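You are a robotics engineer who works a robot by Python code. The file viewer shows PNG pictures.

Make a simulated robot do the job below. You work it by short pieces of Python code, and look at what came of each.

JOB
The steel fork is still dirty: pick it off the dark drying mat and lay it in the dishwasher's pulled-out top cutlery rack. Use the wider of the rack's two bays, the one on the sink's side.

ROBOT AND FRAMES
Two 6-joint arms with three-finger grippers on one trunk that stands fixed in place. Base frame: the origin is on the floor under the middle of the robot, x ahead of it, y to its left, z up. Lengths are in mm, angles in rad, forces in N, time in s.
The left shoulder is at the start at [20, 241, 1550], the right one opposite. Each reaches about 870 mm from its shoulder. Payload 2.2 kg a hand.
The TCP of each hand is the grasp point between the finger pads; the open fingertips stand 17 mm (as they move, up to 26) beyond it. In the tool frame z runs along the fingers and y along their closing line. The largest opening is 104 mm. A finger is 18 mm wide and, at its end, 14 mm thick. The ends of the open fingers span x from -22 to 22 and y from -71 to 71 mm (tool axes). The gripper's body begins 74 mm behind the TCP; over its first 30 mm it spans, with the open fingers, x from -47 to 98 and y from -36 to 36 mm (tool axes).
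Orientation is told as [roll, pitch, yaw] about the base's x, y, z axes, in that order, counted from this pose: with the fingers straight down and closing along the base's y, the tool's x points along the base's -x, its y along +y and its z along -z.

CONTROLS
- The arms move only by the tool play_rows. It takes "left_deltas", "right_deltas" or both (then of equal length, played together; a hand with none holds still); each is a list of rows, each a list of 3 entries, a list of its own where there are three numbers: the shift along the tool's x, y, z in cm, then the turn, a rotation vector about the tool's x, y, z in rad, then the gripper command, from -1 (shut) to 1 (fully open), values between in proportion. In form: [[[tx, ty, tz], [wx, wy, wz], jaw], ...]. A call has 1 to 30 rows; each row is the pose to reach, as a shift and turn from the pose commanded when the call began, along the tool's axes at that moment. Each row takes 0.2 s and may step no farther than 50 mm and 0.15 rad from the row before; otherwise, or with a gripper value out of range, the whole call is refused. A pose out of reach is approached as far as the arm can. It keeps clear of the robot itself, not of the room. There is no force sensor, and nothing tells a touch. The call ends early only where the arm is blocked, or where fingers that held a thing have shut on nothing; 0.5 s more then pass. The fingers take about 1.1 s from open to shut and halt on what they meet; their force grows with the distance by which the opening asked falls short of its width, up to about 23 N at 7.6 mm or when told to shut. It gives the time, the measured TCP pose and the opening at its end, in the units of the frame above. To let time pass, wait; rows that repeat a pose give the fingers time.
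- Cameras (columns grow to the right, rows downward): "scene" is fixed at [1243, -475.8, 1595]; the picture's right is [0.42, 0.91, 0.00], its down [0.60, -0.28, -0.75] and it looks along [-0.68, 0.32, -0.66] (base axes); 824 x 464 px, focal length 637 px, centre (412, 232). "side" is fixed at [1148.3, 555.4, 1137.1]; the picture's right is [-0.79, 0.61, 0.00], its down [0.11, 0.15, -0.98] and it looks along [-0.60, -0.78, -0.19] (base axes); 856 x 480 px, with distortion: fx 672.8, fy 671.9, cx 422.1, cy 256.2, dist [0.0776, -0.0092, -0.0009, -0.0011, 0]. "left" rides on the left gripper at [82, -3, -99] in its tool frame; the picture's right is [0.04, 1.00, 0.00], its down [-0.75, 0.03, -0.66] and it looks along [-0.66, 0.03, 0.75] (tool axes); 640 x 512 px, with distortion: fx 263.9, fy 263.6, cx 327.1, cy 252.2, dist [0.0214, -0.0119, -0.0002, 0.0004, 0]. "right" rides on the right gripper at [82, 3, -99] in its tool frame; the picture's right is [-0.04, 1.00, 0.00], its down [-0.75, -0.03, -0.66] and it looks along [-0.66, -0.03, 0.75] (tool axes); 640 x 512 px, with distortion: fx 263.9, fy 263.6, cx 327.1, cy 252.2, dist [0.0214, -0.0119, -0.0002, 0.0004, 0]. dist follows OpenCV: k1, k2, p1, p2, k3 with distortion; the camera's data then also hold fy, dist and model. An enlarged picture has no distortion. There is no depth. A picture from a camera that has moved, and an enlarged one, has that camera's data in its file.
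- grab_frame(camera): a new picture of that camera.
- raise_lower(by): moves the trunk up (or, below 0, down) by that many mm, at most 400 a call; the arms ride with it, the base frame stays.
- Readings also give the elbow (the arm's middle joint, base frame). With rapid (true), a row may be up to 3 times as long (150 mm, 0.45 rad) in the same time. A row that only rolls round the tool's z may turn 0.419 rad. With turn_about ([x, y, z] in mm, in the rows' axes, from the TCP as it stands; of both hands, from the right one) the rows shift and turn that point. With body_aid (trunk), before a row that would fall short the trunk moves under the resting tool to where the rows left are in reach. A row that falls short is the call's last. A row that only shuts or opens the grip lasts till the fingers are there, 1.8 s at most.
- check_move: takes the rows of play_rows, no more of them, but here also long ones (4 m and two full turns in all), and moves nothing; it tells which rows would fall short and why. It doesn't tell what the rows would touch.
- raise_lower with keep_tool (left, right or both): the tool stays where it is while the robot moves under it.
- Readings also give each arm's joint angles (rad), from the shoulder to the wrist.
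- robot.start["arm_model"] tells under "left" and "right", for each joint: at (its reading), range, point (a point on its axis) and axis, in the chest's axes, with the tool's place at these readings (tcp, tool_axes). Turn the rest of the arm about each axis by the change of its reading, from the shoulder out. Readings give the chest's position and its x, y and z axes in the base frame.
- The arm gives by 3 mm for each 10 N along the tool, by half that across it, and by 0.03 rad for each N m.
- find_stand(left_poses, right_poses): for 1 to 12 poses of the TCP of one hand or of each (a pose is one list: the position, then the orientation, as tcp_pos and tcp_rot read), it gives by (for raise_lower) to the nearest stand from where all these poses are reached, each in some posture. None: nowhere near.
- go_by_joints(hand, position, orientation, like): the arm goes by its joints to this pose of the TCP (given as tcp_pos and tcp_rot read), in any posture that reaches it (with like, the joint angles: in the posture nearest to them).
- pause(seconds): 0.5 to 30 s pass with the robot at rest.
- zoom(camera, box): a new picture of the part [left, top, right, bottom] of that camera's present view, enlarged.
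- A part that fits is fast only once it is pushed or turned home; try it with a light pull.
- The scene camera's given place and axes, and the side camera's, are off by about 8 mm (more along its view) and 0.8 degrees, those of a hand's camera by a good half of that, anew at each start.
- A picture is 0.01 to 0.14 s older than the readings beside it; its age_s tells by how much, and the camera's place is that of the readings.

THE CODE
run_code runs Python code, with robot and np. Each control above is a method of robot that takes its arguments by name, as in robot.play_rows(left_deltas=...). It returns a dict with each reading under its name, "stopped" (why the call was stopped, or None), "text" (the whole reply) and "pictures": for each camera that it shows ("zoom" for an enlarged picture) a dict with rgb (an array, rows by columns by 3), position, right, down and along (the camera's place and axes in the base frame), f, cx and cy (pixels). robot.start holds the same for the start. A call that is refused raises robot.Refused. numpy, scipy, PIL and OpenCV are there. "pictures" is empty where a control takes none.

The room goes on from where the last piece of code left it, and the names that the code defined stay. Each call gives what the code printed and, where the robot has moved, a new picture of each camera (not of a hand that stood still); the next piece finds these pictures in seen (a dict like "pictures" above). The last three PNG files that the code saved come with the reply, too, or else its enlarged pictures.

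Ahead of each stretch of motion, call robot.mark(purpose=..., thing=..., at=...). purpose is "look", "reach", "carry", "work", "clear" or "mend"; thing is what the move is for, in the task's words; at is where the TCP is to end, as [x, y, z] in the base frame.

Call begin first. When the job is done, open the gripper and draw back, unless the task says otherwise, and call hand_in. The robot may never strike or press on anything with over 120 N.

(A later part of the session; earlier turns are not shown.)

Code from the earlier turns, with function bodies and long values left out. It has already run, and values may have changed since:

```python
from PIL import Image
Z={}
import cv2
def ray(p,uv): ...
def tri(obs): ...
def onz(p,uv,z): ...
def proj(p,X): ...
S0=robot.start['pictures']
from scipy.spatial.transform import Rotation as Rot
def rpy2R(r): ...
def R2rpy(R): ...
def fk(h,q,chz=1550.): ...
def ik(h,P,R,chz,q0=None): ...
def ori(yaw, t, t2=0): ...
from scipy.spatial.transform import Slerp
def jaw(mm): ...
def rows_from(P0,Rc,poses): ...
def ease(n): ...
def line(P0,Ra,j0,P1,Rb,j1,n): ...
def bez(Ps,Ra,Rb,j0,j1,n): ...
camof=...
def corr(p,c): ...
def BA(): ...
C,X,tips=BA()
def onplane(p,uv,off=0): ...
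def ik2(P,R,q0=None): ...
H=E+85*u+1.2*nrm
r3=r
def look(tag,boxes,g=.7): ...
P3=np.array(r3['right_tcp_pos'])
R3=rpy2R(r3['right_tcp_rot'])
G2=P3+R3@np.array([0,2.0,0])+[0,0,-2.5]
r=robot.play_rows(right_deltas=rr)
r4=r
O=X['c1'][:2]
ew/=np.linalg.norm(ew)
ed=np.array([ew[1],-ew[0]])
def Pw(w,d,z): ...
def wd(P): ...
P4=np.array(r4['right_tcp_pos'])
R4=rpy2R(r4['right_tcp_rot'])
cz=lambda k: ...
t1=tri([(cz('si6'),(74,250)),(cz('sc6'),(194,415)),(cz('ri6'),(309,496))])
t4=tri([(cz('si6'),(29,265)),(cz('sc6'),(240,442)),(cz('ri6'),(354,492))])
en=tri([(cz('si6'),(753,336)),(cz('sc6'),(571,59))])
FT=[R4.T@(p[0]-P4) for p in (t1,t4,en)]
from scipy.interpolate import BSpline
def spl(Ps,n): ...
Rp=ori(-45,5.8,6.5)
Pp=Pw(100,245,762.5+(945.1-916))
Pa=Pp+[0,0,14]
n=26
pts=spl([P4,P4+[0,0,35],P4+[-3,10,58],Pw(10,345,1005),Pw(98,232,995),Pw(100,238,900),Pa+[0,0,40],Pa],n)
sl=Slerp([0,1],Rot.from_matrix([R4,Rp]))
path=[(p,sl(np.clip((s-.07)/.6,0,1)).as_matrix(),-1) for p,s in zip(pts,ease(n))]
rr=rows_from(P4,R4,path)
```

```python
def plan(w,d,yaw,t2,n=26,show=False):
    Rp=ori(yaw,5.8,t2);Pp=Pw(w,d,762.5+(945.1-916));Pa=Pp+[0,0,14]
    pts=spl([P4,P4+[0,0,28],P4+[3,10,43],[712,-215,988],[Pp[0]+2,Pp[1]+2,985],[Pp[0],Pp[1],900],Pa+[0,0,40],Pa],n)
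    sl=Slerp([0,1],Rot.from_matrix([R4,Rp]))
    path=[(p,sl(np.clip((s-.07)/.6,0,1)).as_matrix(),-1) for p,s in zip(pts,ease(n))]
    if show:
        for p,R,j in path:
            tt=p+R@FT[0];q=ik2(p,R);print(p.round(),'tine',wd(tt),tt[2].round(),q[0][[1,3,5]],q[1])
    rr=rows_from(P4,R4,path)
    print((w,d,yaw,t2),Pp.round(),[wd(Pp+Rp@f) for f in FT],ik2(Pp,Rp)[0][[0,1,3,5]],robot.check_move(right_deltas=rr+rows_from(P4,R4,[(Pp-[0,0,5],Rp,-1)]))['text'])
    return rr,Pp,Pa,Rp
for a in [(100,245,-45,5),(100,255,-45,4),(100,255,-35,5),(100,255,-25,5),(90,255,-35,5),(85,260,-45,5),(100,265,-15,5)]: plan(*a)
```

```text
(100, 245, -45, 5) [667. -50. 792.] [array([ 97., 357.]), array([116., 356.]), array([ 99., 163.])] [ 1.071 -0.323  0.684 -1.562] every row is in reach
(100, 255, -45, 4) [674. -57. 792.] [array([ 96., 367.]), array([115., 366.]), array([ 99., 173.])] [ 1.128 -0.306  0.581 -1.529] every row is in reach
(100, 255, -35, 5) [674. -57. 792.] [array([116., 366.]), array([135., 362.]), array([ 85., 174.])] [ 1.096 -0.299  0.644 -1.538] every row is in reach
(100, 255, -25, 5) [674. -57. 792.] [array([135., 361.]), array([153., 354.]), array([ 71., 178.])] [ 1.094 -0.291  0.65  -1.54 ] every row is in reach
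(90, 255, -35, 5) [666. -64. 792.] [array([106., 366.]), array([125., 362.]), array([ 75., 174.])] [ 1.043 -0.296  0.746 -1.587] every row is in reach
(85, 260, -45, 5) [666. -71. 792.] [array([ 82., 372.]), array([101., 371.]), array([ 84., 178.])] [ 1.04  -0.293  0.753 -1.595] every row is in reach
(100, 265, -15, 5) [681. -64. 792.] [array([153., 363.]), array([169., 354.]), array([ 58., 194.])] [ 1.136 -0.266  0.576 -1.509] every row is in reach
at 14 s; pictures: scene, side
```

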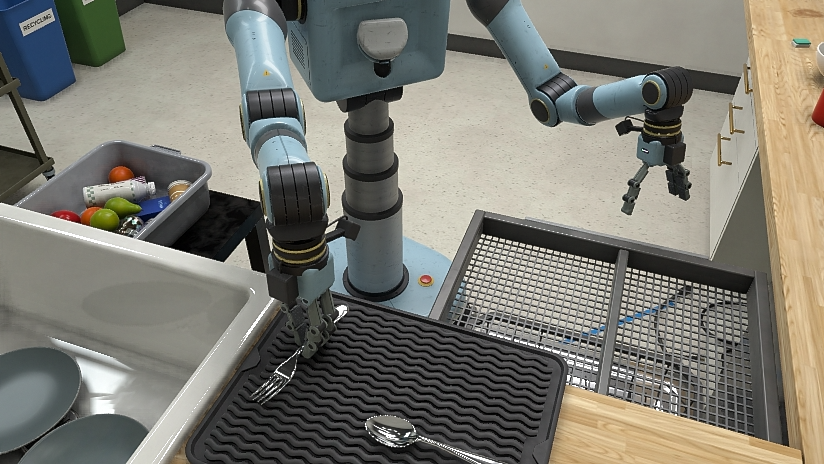

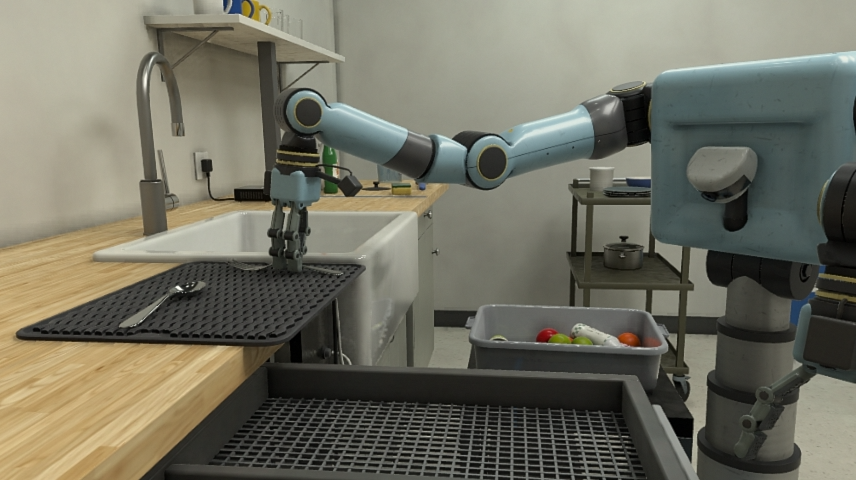

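```python
rr,Pp,Pa,Rp=plan(98,247,-43,4.5,show=True)
psc=corr(S0['scene'],C['scene']);pl=corr(S0['left'],C['left'])
print('mat edge',[wd(onz(psc,uv,914)) for uv in [(430,318),(560,355)]],[wd(onz(pl,uv,914)) for uv in [(150,148),(274,243)]])
print('spoon',[ (onz(psc,uv,922),wd(onz(psc,uv,922))) for uv in [(366,422),(400,417),(500,463)]])
```

```text
[ 697. -369.  947.] tine [-131.  601.] 931.0 [ 0.189  0.663 -1.826] 0.0
[ 697. -369.  953.] tine [-131.  601.] 938.0 [ 0.188  0.661 -1.834] 0.0
[ 698. -368.  963.] tine [-130.  600.] 947.0 [ 0.186  0.656 -1.848] 0.0
[ 698. -362.  975.] tine [-125.  597.] 959.0 [ 0.176  0.649 -1.863] 0.0
[ 700. -347.  982.] tine [-112.  588.] 967.0 [ 0.154  0.653 -1.875] 0.0
[ 702. -329.  985.] tine [-96. 576.] 969.0 [ 0.124  0.663 -1.884] 0.0
[ 704. -307.  987.] tine [-78. 563.] 971.0 [ 0.09   0.674 -1.891] 0.0
[ 705. -284.  988.] tine [-58. 547.] 971.0 [ 0.053  0.687 -1.898] 0.0
[ 705. -258.  988.] tine [-38. 530.] 972.0 [ 0.013  0.7   -1.904] 0.0
[ 704. -232.  988.] tine [-17. 511.] 972.0 [-0.03   0.717 -1.911] 0.0
[ 702. -204.  987.] tine [  3. 490.] 971.0 [-0.074  0.737 -1.92 ] 0.0
[ 698. -176.  987.] tine [ 23. 468.] 971.0 [-0.121  0.762 -1.93 ] 0.0
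[ 693. -148.  986.] tine [ 42. 444.] 970.0 [-0.168  0.787 -1.938] 0.0
[ 686. -120.  983.] tine [ 60. 420.] 967.0 [-0.216  0.809 -1.943] 0.0
[679. -93. 977.] tine [ 77. 396.] 961.0 [-0.264  0.827 -1.941] 0.0
[673. -70. 965.] tine [ 91. 375.] 949.0 [-0.306  0.843 -1.926] 0.0
[669. -56. 943.] tine [ 98. 362.] 927.0 [-0.332  0.849 -1.893] 0.0
[667. -53. 918.] tine [ 99. 359.] 902.0 [-0.338  0.85  -1.853] 0.0
[667. -53. 894.] tine [ 99. 359.] 878.0 [-0.337  0.842 -1.81 ] 0.0
[667. -53. 873.] tine [ 99. 359.] 857.0 [-0.335  0.826 -1.767] 0.0
[667. -53. 854.] tine [ 99. 359.] 838.0 [-0.332  0.804 -1.726] 0.0
[667. -53. 837.] tine [ 99. 359.] 821.0 [-0.329  0.78  -1.688] 0.0
[667. -53. 824.] tine [ 99. 359.] 808.0 [-0.326  0.756 -1.655] 0.0
[667. -53. 814.] tine [ 99. 359.] 798.0 [-0.324  0.735 -1.629] 0.0
[667. -53. 808.] tine [ 99. 359.] 792.0 [-0.322  0.721 -1.612] 0.0
[667. -53. 806.] tine [ 99. 359.] 789.0 [-0.322  0.716 -1.606] 0.0
(98, 247, -43, 4.5) [667. -53. 792.] [array([ 99., 359.]), array([117., 358.]), array([ 94., 165.])] [ 1.074 -0.318  0.679 -1.566] every row is in reach
mat edge [array([ 32., 390.]), array([217., 393.])] [array([-12., 393.]), array([222., 399.])]
spoon [(array([ 841.8, -347.3,  922. ]), array([ 15., 579.])), (array([ 853. , -307.5,  922. ]), array([ 51., 559.])), (array([ 956.3, -229. ,  922. ]), array([179., 576.]))]
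at 14 s; pictures: scene, side
```

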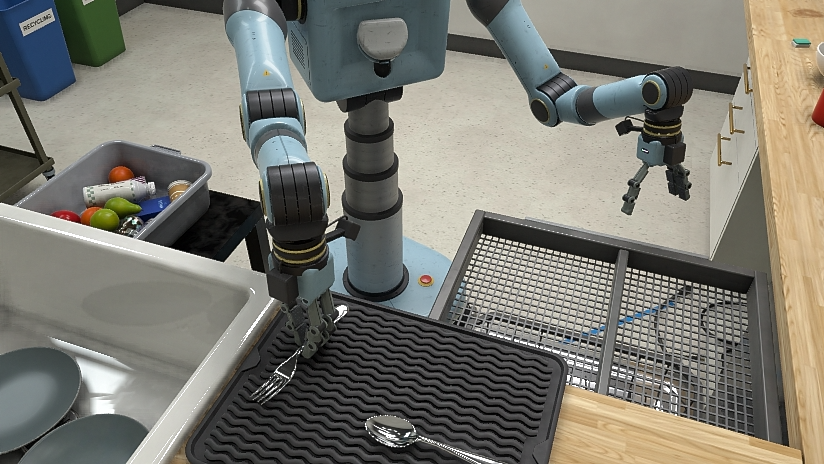

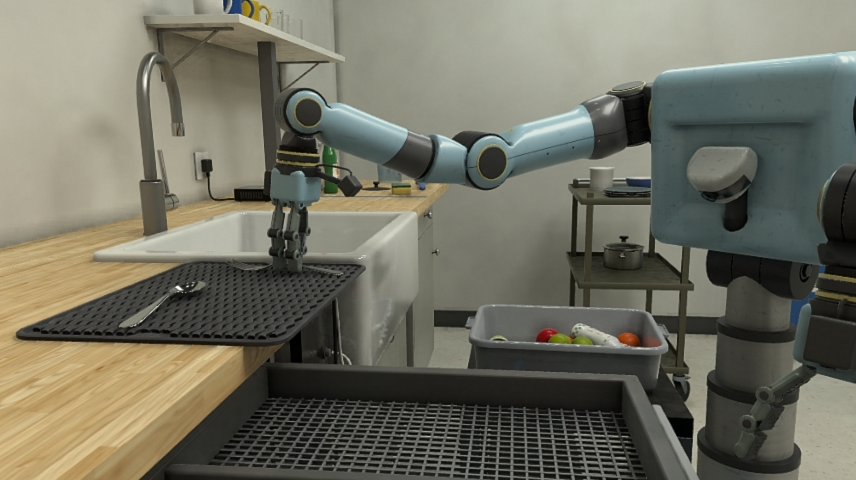

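```python
robot.mark(purpose='carry',thing='steel fork',at=list(map(float,Pa)))
r=robot.play_rows(right_deltas=rr);print(r['text']);r5=r
for c in ['side','scene']: print(proj(corr(S0[c],C[c]),Pa))
look('7',dict(side=[290,350,510,450],scene=[430,240,590,360],right=[170,0,490,340]))
```

```text
t: 19.9
left_tcp_pos: [586.0, 350.6, 855.9]
left_tcp_rot: [-0.002, -0.211, -0.003]
left_opening: 104.2
left_joint angles: [0.735, 0.288, 0.0, 1.539, 0.286, -1.976, -0.01]
left_elbow: [269.4, 339.0, 904.4]
right_tcp_pos: [668.2, -52.0, 804.5]
right_tcp_rot: [0.079, -0.102, -0.755]
right_opening: 2.8
right_joint angles: [1.087, -0.321, 0.0, 0.698, -0.216, -1.597, 0.993]
right_elbow: [333.3, -132.0, 996.1]
right joints allow a turn about the tool's z of: [1.92, -3.84]
trunk travel left (down, up): [-342.0, 400.0]
chest position: [24.7, -0.0, 1150.9]
chest axes: [[0.9961, 0.0, -0.0886], [0.0, 1.0, -0.0001], [0.0886, 0.0001, 0.9961]]
[440.654 398.495]
[493.468 310.059]
at 20 s; pictures: scene, right, side, zsi7.png, zsc7.png, zri7.png
```

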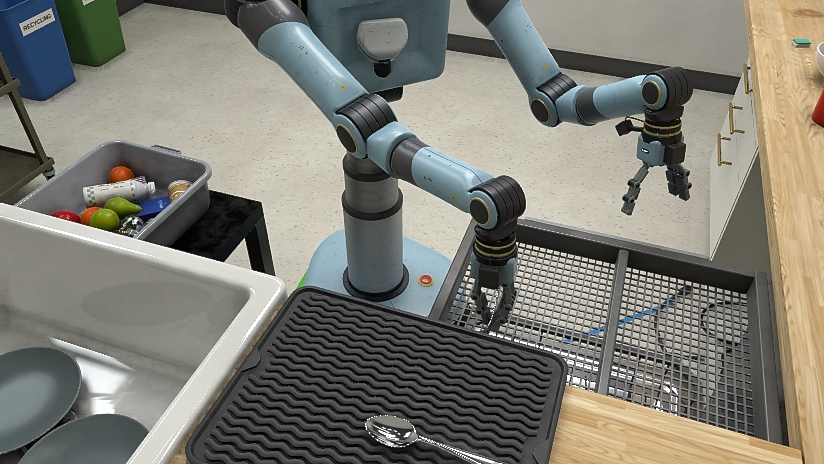

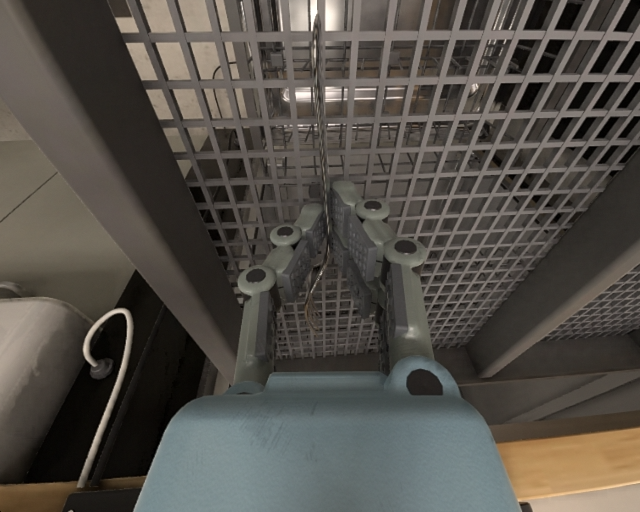

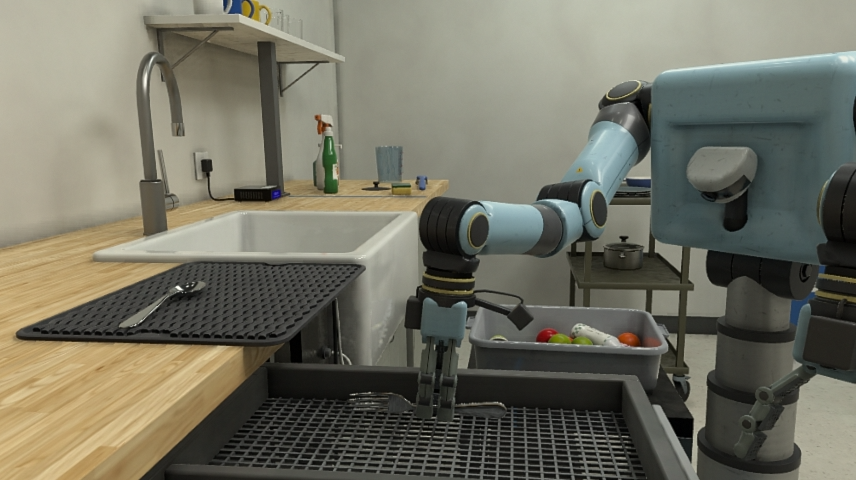

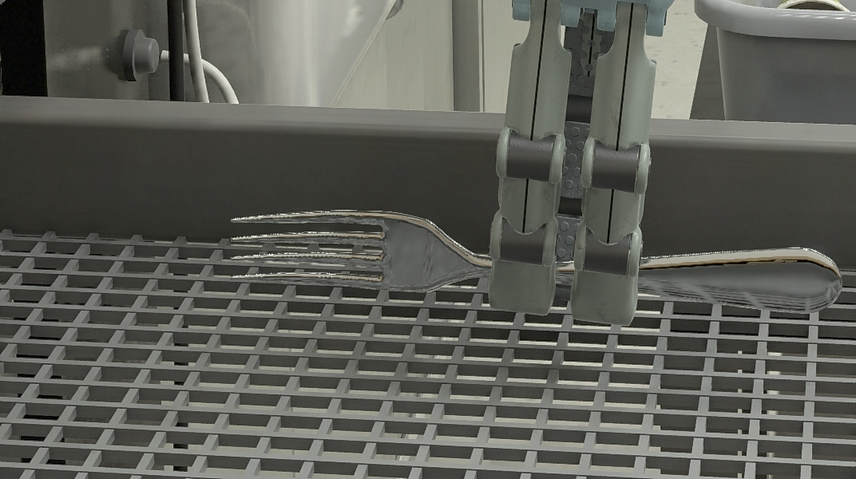

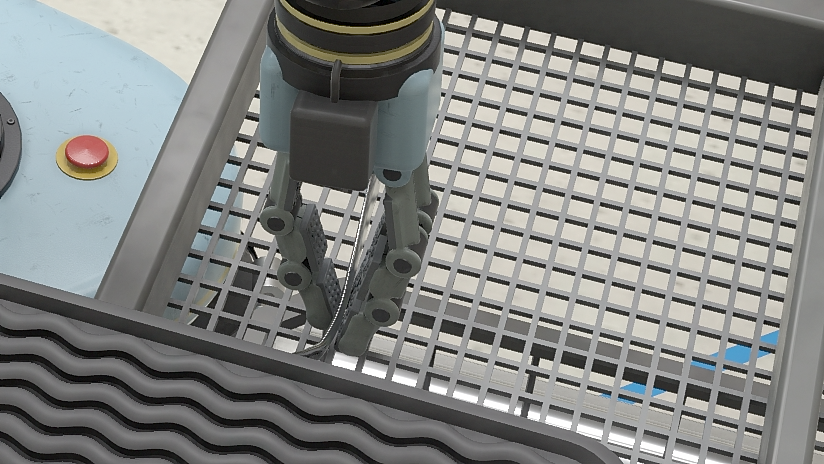

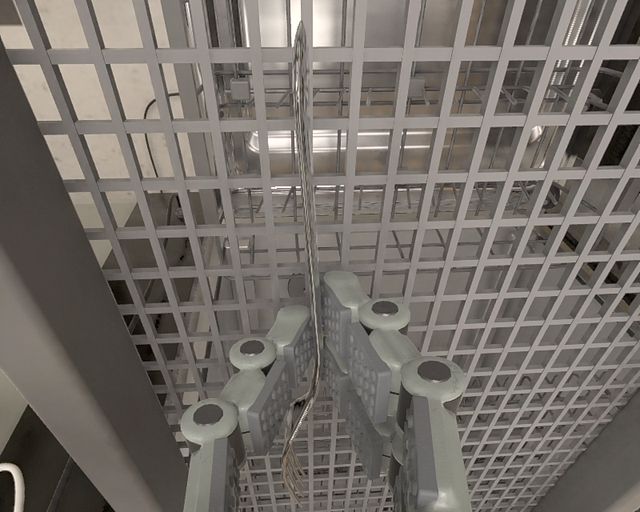

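```python
P5=np.array(r5['right_tcp_pos']);R5=rpy2R(r5['right_tcp_rot'])
def rect(p,z,w0,w1,d0,d1,s=4):
    ww,dd=np.meshgrid(np.arange(w0,w1,1/s),np.arange(d0,d1,1/s))
    W=np.dstack([O[0]+ww*ew[0]+dd*ed[0],O[1]+ww*ew[1]+dd*ed[1],np.full_like(ww,z)])-p['position']
    a=W@p['along'];return cv2.remap(p['rgb'],np.float32(p['cx']+p['f']*(W@p['right'])/a),np.float32(p['cy']+p['f']*(W@p['down'])/a),cv2.INTER_LINEAR)
def pitch(im,ax,s=4):
    v=im.astype(float).mean(2).mean(ax);v=(v-v.mean())*np.hanning(len(v));x=np.arange(len(v))/s
    ps_=np.arange(11,20,.01);return ps_[np.argmax([abs((v*np.exp(2j*np.pi*x/q)).sum()) for q in ps_])]
a=rect(cz('s2'),762.5,40,270,30,230);b=rect(cz('ri7'),762.5,35,175,160,230)
print(pitch(a,0),pitch(a,1),pitch(b,0),pitch(b,1))
Image.fromarray(np.vstack([rect(cz('s2'),762.5,0,220,150,260),rect(cz('ri7'),762.5,0,220,150,260)])).save('rect.png')
# fork's outline on the plane between the pads
def ontool(p,uv,y):
    o,d=ray(p,uv);t=((P5+y*R5[:,1]-o)@R5[:,1])/(d@R5[:,1]);W=o+t*d;return W.round(1),(R5.T@(W-P5)).round(1)
for uv,y in [((800,312),-2),((842,282),-2),((420,292),-9),((232,278),-3)]: print(ontool(cz('si7'),uv,y))
print([ (P5+R5@np.array(q)).round(1) for q in [(22,2,26),(9,-2,26),(9,-20,25)]])
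```

```text
13.399999999999949 15.809999999999897 13.019999999999957 16.519999999999882
(array([618.4,  -6.2, 782.1]), array([69.6, -2. , 15.3]))
(array([608.3,   2. , 792.1]), array([81.5, -2. ,  4. ]))
(array([702.2, -93.5, 782.7]), array([-50.7,  -9. ,  26.5]))
(array([ 749.8, -129.9,  788.5]), array([-110.6,   -3. ,   27.2]))
[array([656.9, -35.9, 776.6]), array([663.7, -47.6, 777.6]), array([651.3, -60.8, 777.2])]
at 20 s; pictures: rect.png
```

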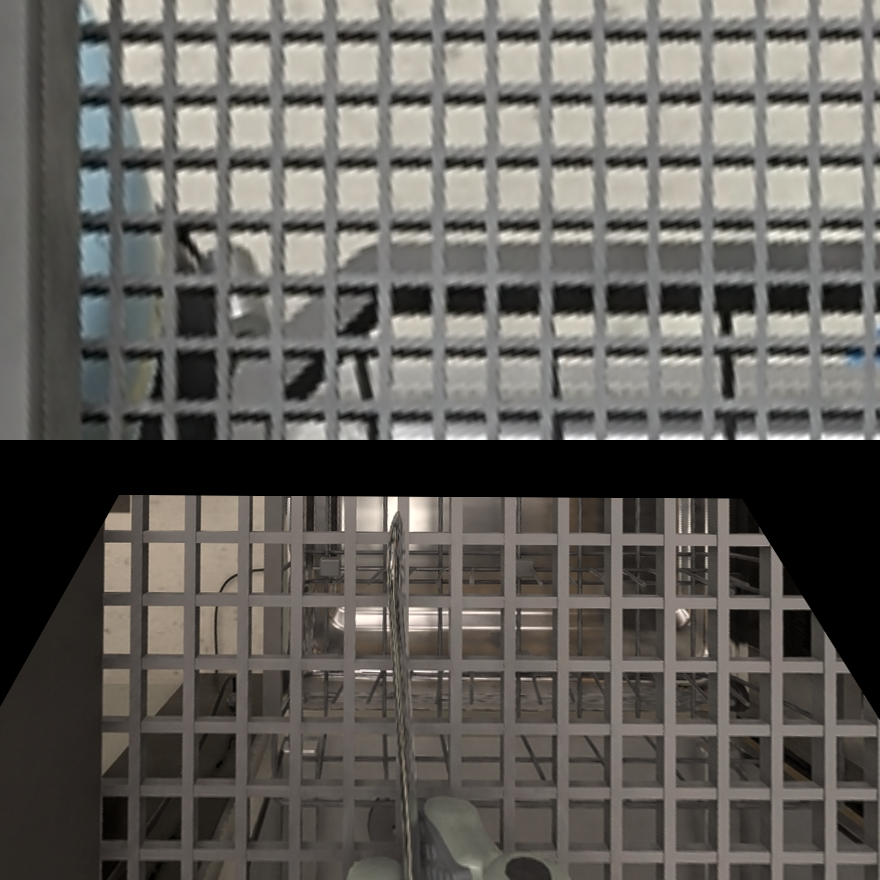

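```python
P6=P5+[0,0,-13]
robot.mark(purpose='carry',thing='steel fork',at=list(map(float,P6)))
r=robot.play_rows(right_deltas=rows_from(P5,R5,line(P5,R5,-1,P6,R5,-1,4)));print(r['right_tcp_pos'],r['right_opening'],r['stopped'])
if r['stopped'] is None and abs(r['right_tcp_pos'][2]-P6[2])<3:
    robot.mark(purpose='clear',thing='steel fork',at=list(map(float,P6)))
    r=robot.play_rows(right_deltas=[[[0,0,0],[0,0,0],jaw(46)]]);print(r['text'])
r6=r
look('8',dict(side=[310,360,530,460],scene=[430,240,590,360],right=[170,0,490,360]))
```

```text
[667.9, -52.1, 792.0] 2.8 None
t: 22.2
left_tcp_pos: [585.9, 350.8, 855.9]
left_tcp_rot: [-0.002, -0.211, -0.003]
left_opening: 104.2
left_joint angles: [0.735, 0.288, 0.0, 1.539, 0.286, -1.976, -0.01]
left_elbow: [269.4, 339.0, 904.4]
right_tcp_pos: [668.6, -52.6, 793.1]
right_tcp_rot: [0.079, -0.104, -0.754]
right_opening: 46.0
right_joint angles: [1.086, -0.318, 0.0, 0.667, -0.216, -1.562, 0.998]
right_elbow: [333.2, -135.7, 996.8]
right joints allow a turn about the tool's z of: [1.92, -4.014]
trunk travel left (down, up): [-342.0, 400.0]
chest position: [24.5, -0.0, 1151.0]
chest axes: [[0.9961, 0.0001, -0.0884], [-0.0001, 1.0, -0.0002], [0.0884, 0.0002, 0.9961]]
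at 22 s; pictures: scene, right, side, zsi8.png, zsc8.png, zri8.png
```

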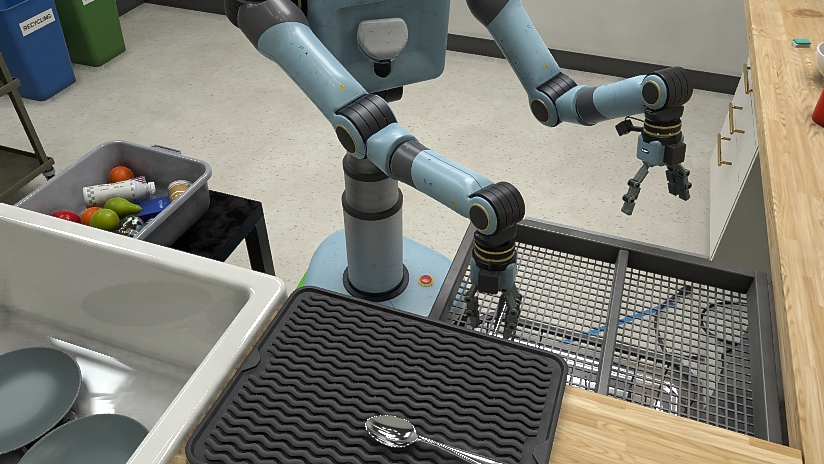

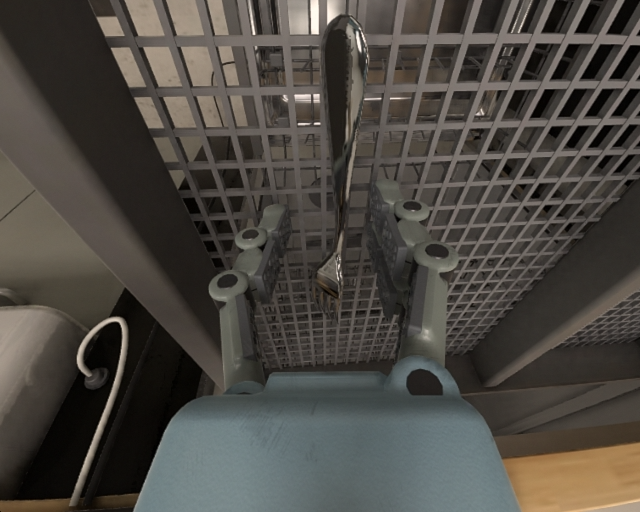

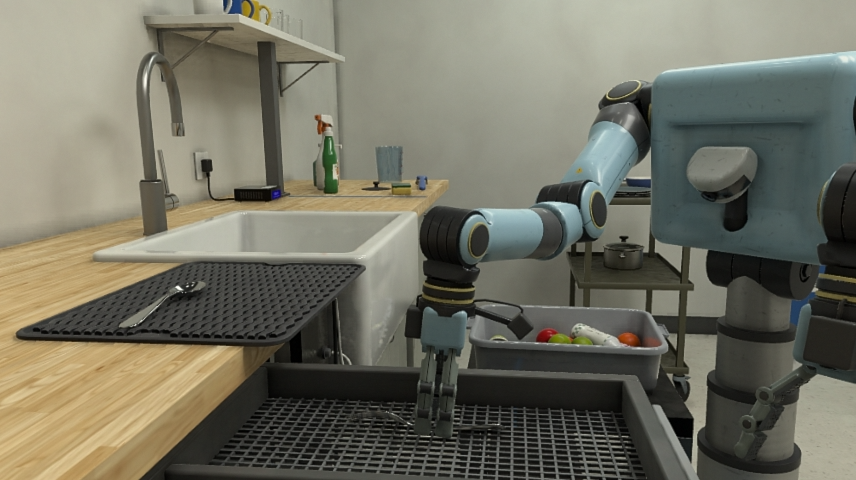

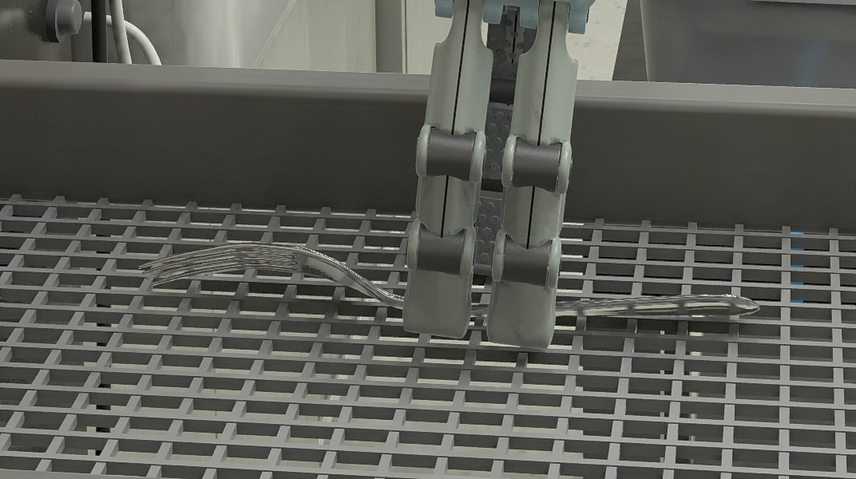

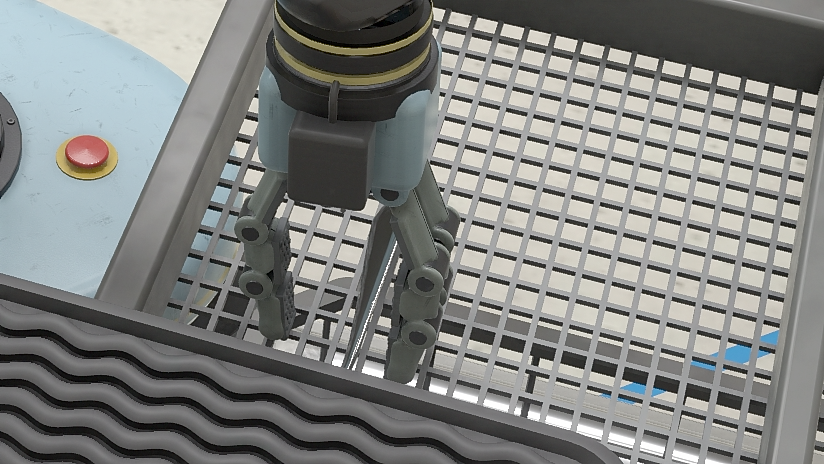

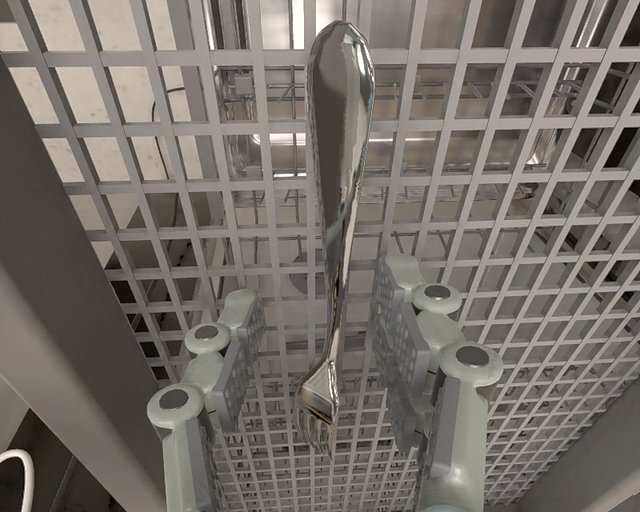

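```python
P7=np.array(r6['right_tcp_pos']);R7=rpy2R(r6['right_tcp_rot'])
P8=P7+[0,-4,150]
path=[(p,R,jaw(46+58*np.clip((p[2]-P7[2]-35)/80,0,1))) for p,R,j in line(P7,R7,0,P8,R7,0,9)]
rr=rows_from(P7,R7,path)
c=robot.check_move(right_deltas=rr)['text'];print(c)
if 'every row' in c:
    robot.mark(purpose='clear',thing='steel fork',at=list(map(float,P8)))
    r=robot.play_rows(right_deltas=rr);print(r['text'])
    look('9',dict(side=[310,360,530,460],scene=[430,240,590,360],right=[170,0,490,260]))
```

```text
every row is in reach
t: 24.5
left_tcp_pos: [586.0, 350.6, 855.8]
left_tcp_rot: [-0.002, -0.209, -0.002]
left_opening: 104.2
left_joint angles: [0.735, 0.288, 0.0, 1.539, 0.286, -1.976, -0.01]
left_elbow: [269.4, 339.0, 904.4]
right_tcp_pos: [668.6, -55.9, 942.6]
right_tcp_rot: [0.08, -0.104, -0.754]
right_opening: 103.2
right_joint angles: [1.237, -0.332, 0.0, 0.852, -0.194, -1.89, 0.972]
right_elbow: [350.5, -127.3, 1046.5]
right joints allow a turn about the tool's z of: [1.92, -3.84]
trunk travel left (down, up): [-342.0, 400.0]
chest position: [24.6, -0.1, 1150.9]
chest axes: [[0.9961, 0.0, -0.0885], [0.0, 1.0, -0.0001], [0.0885, 0.0001, 0.9961]]
at 24 s; pictures: scene, right, side, zsi9.png, zsc9.png, zri9.png
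```

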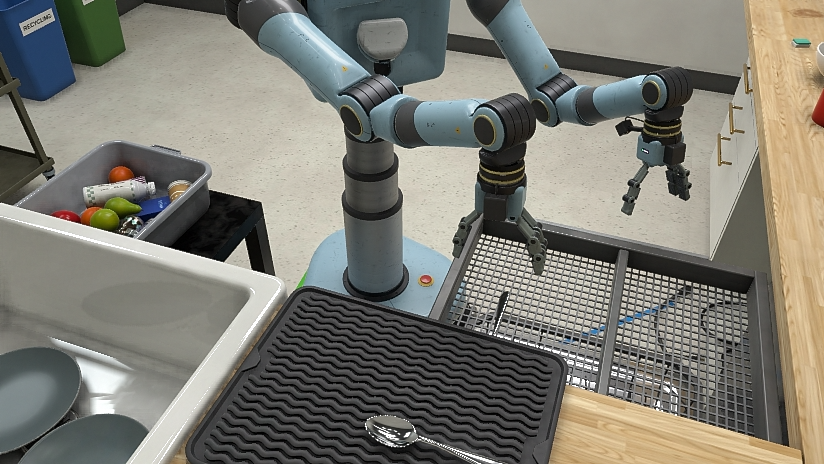

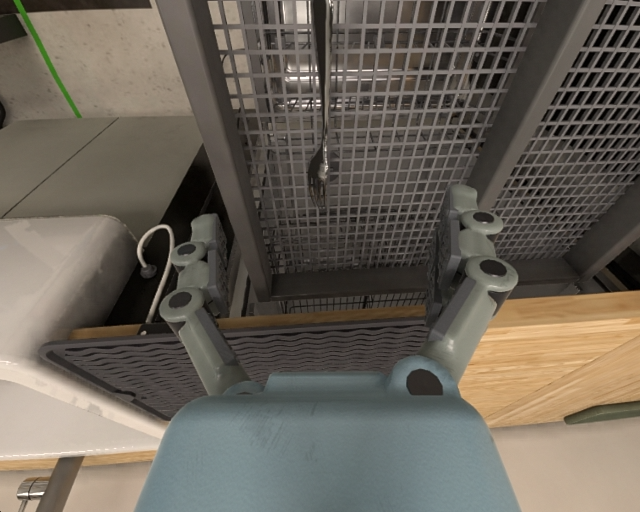

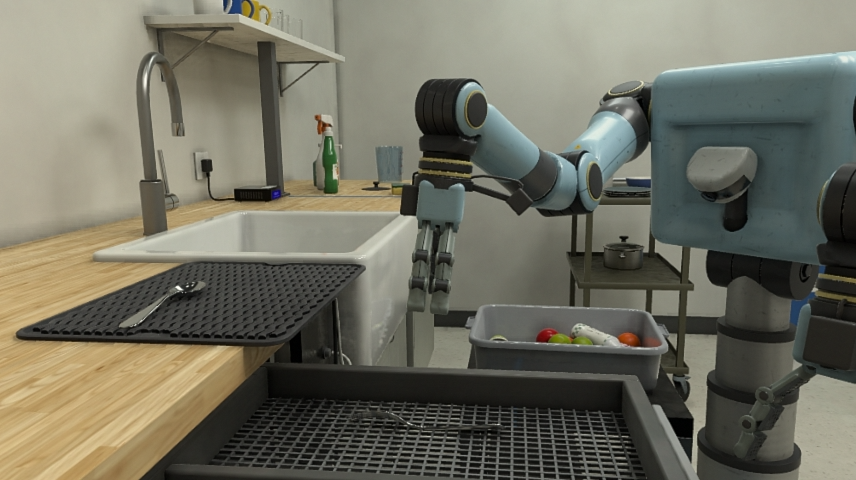

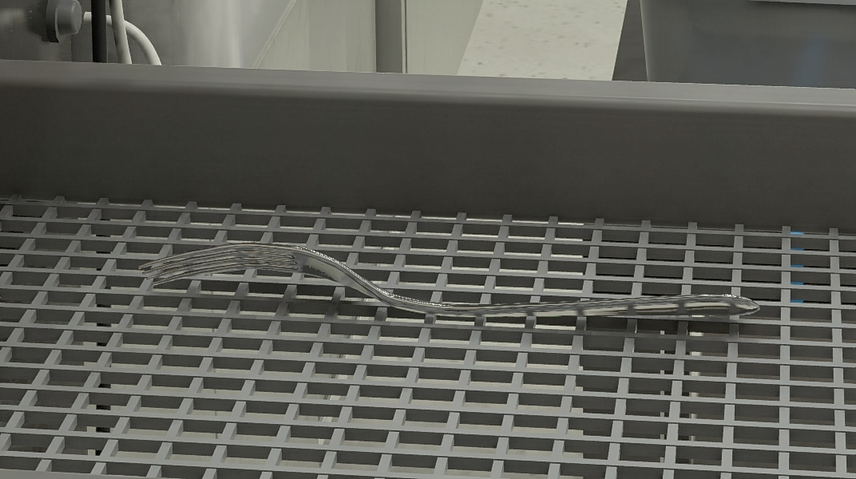

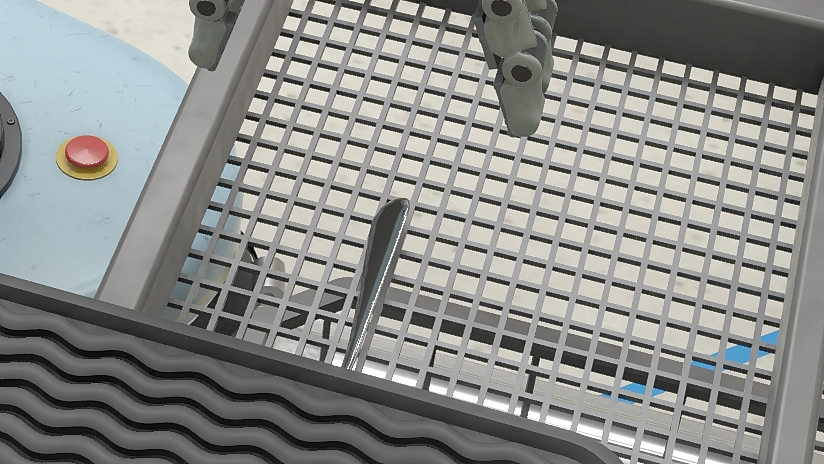

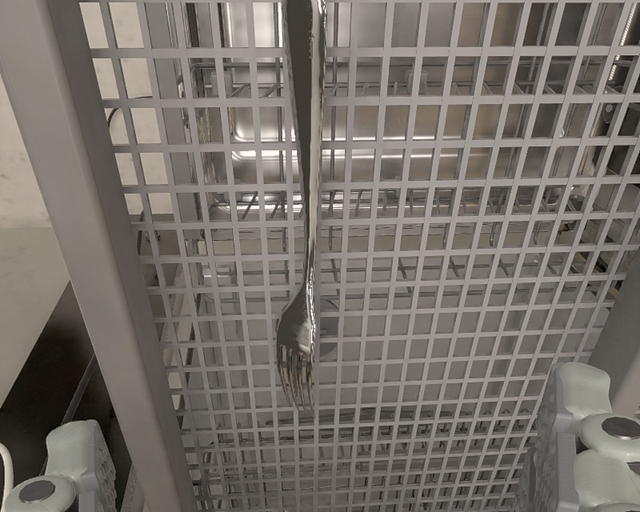

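Request:
hand_in()

```text
Handed in.
```

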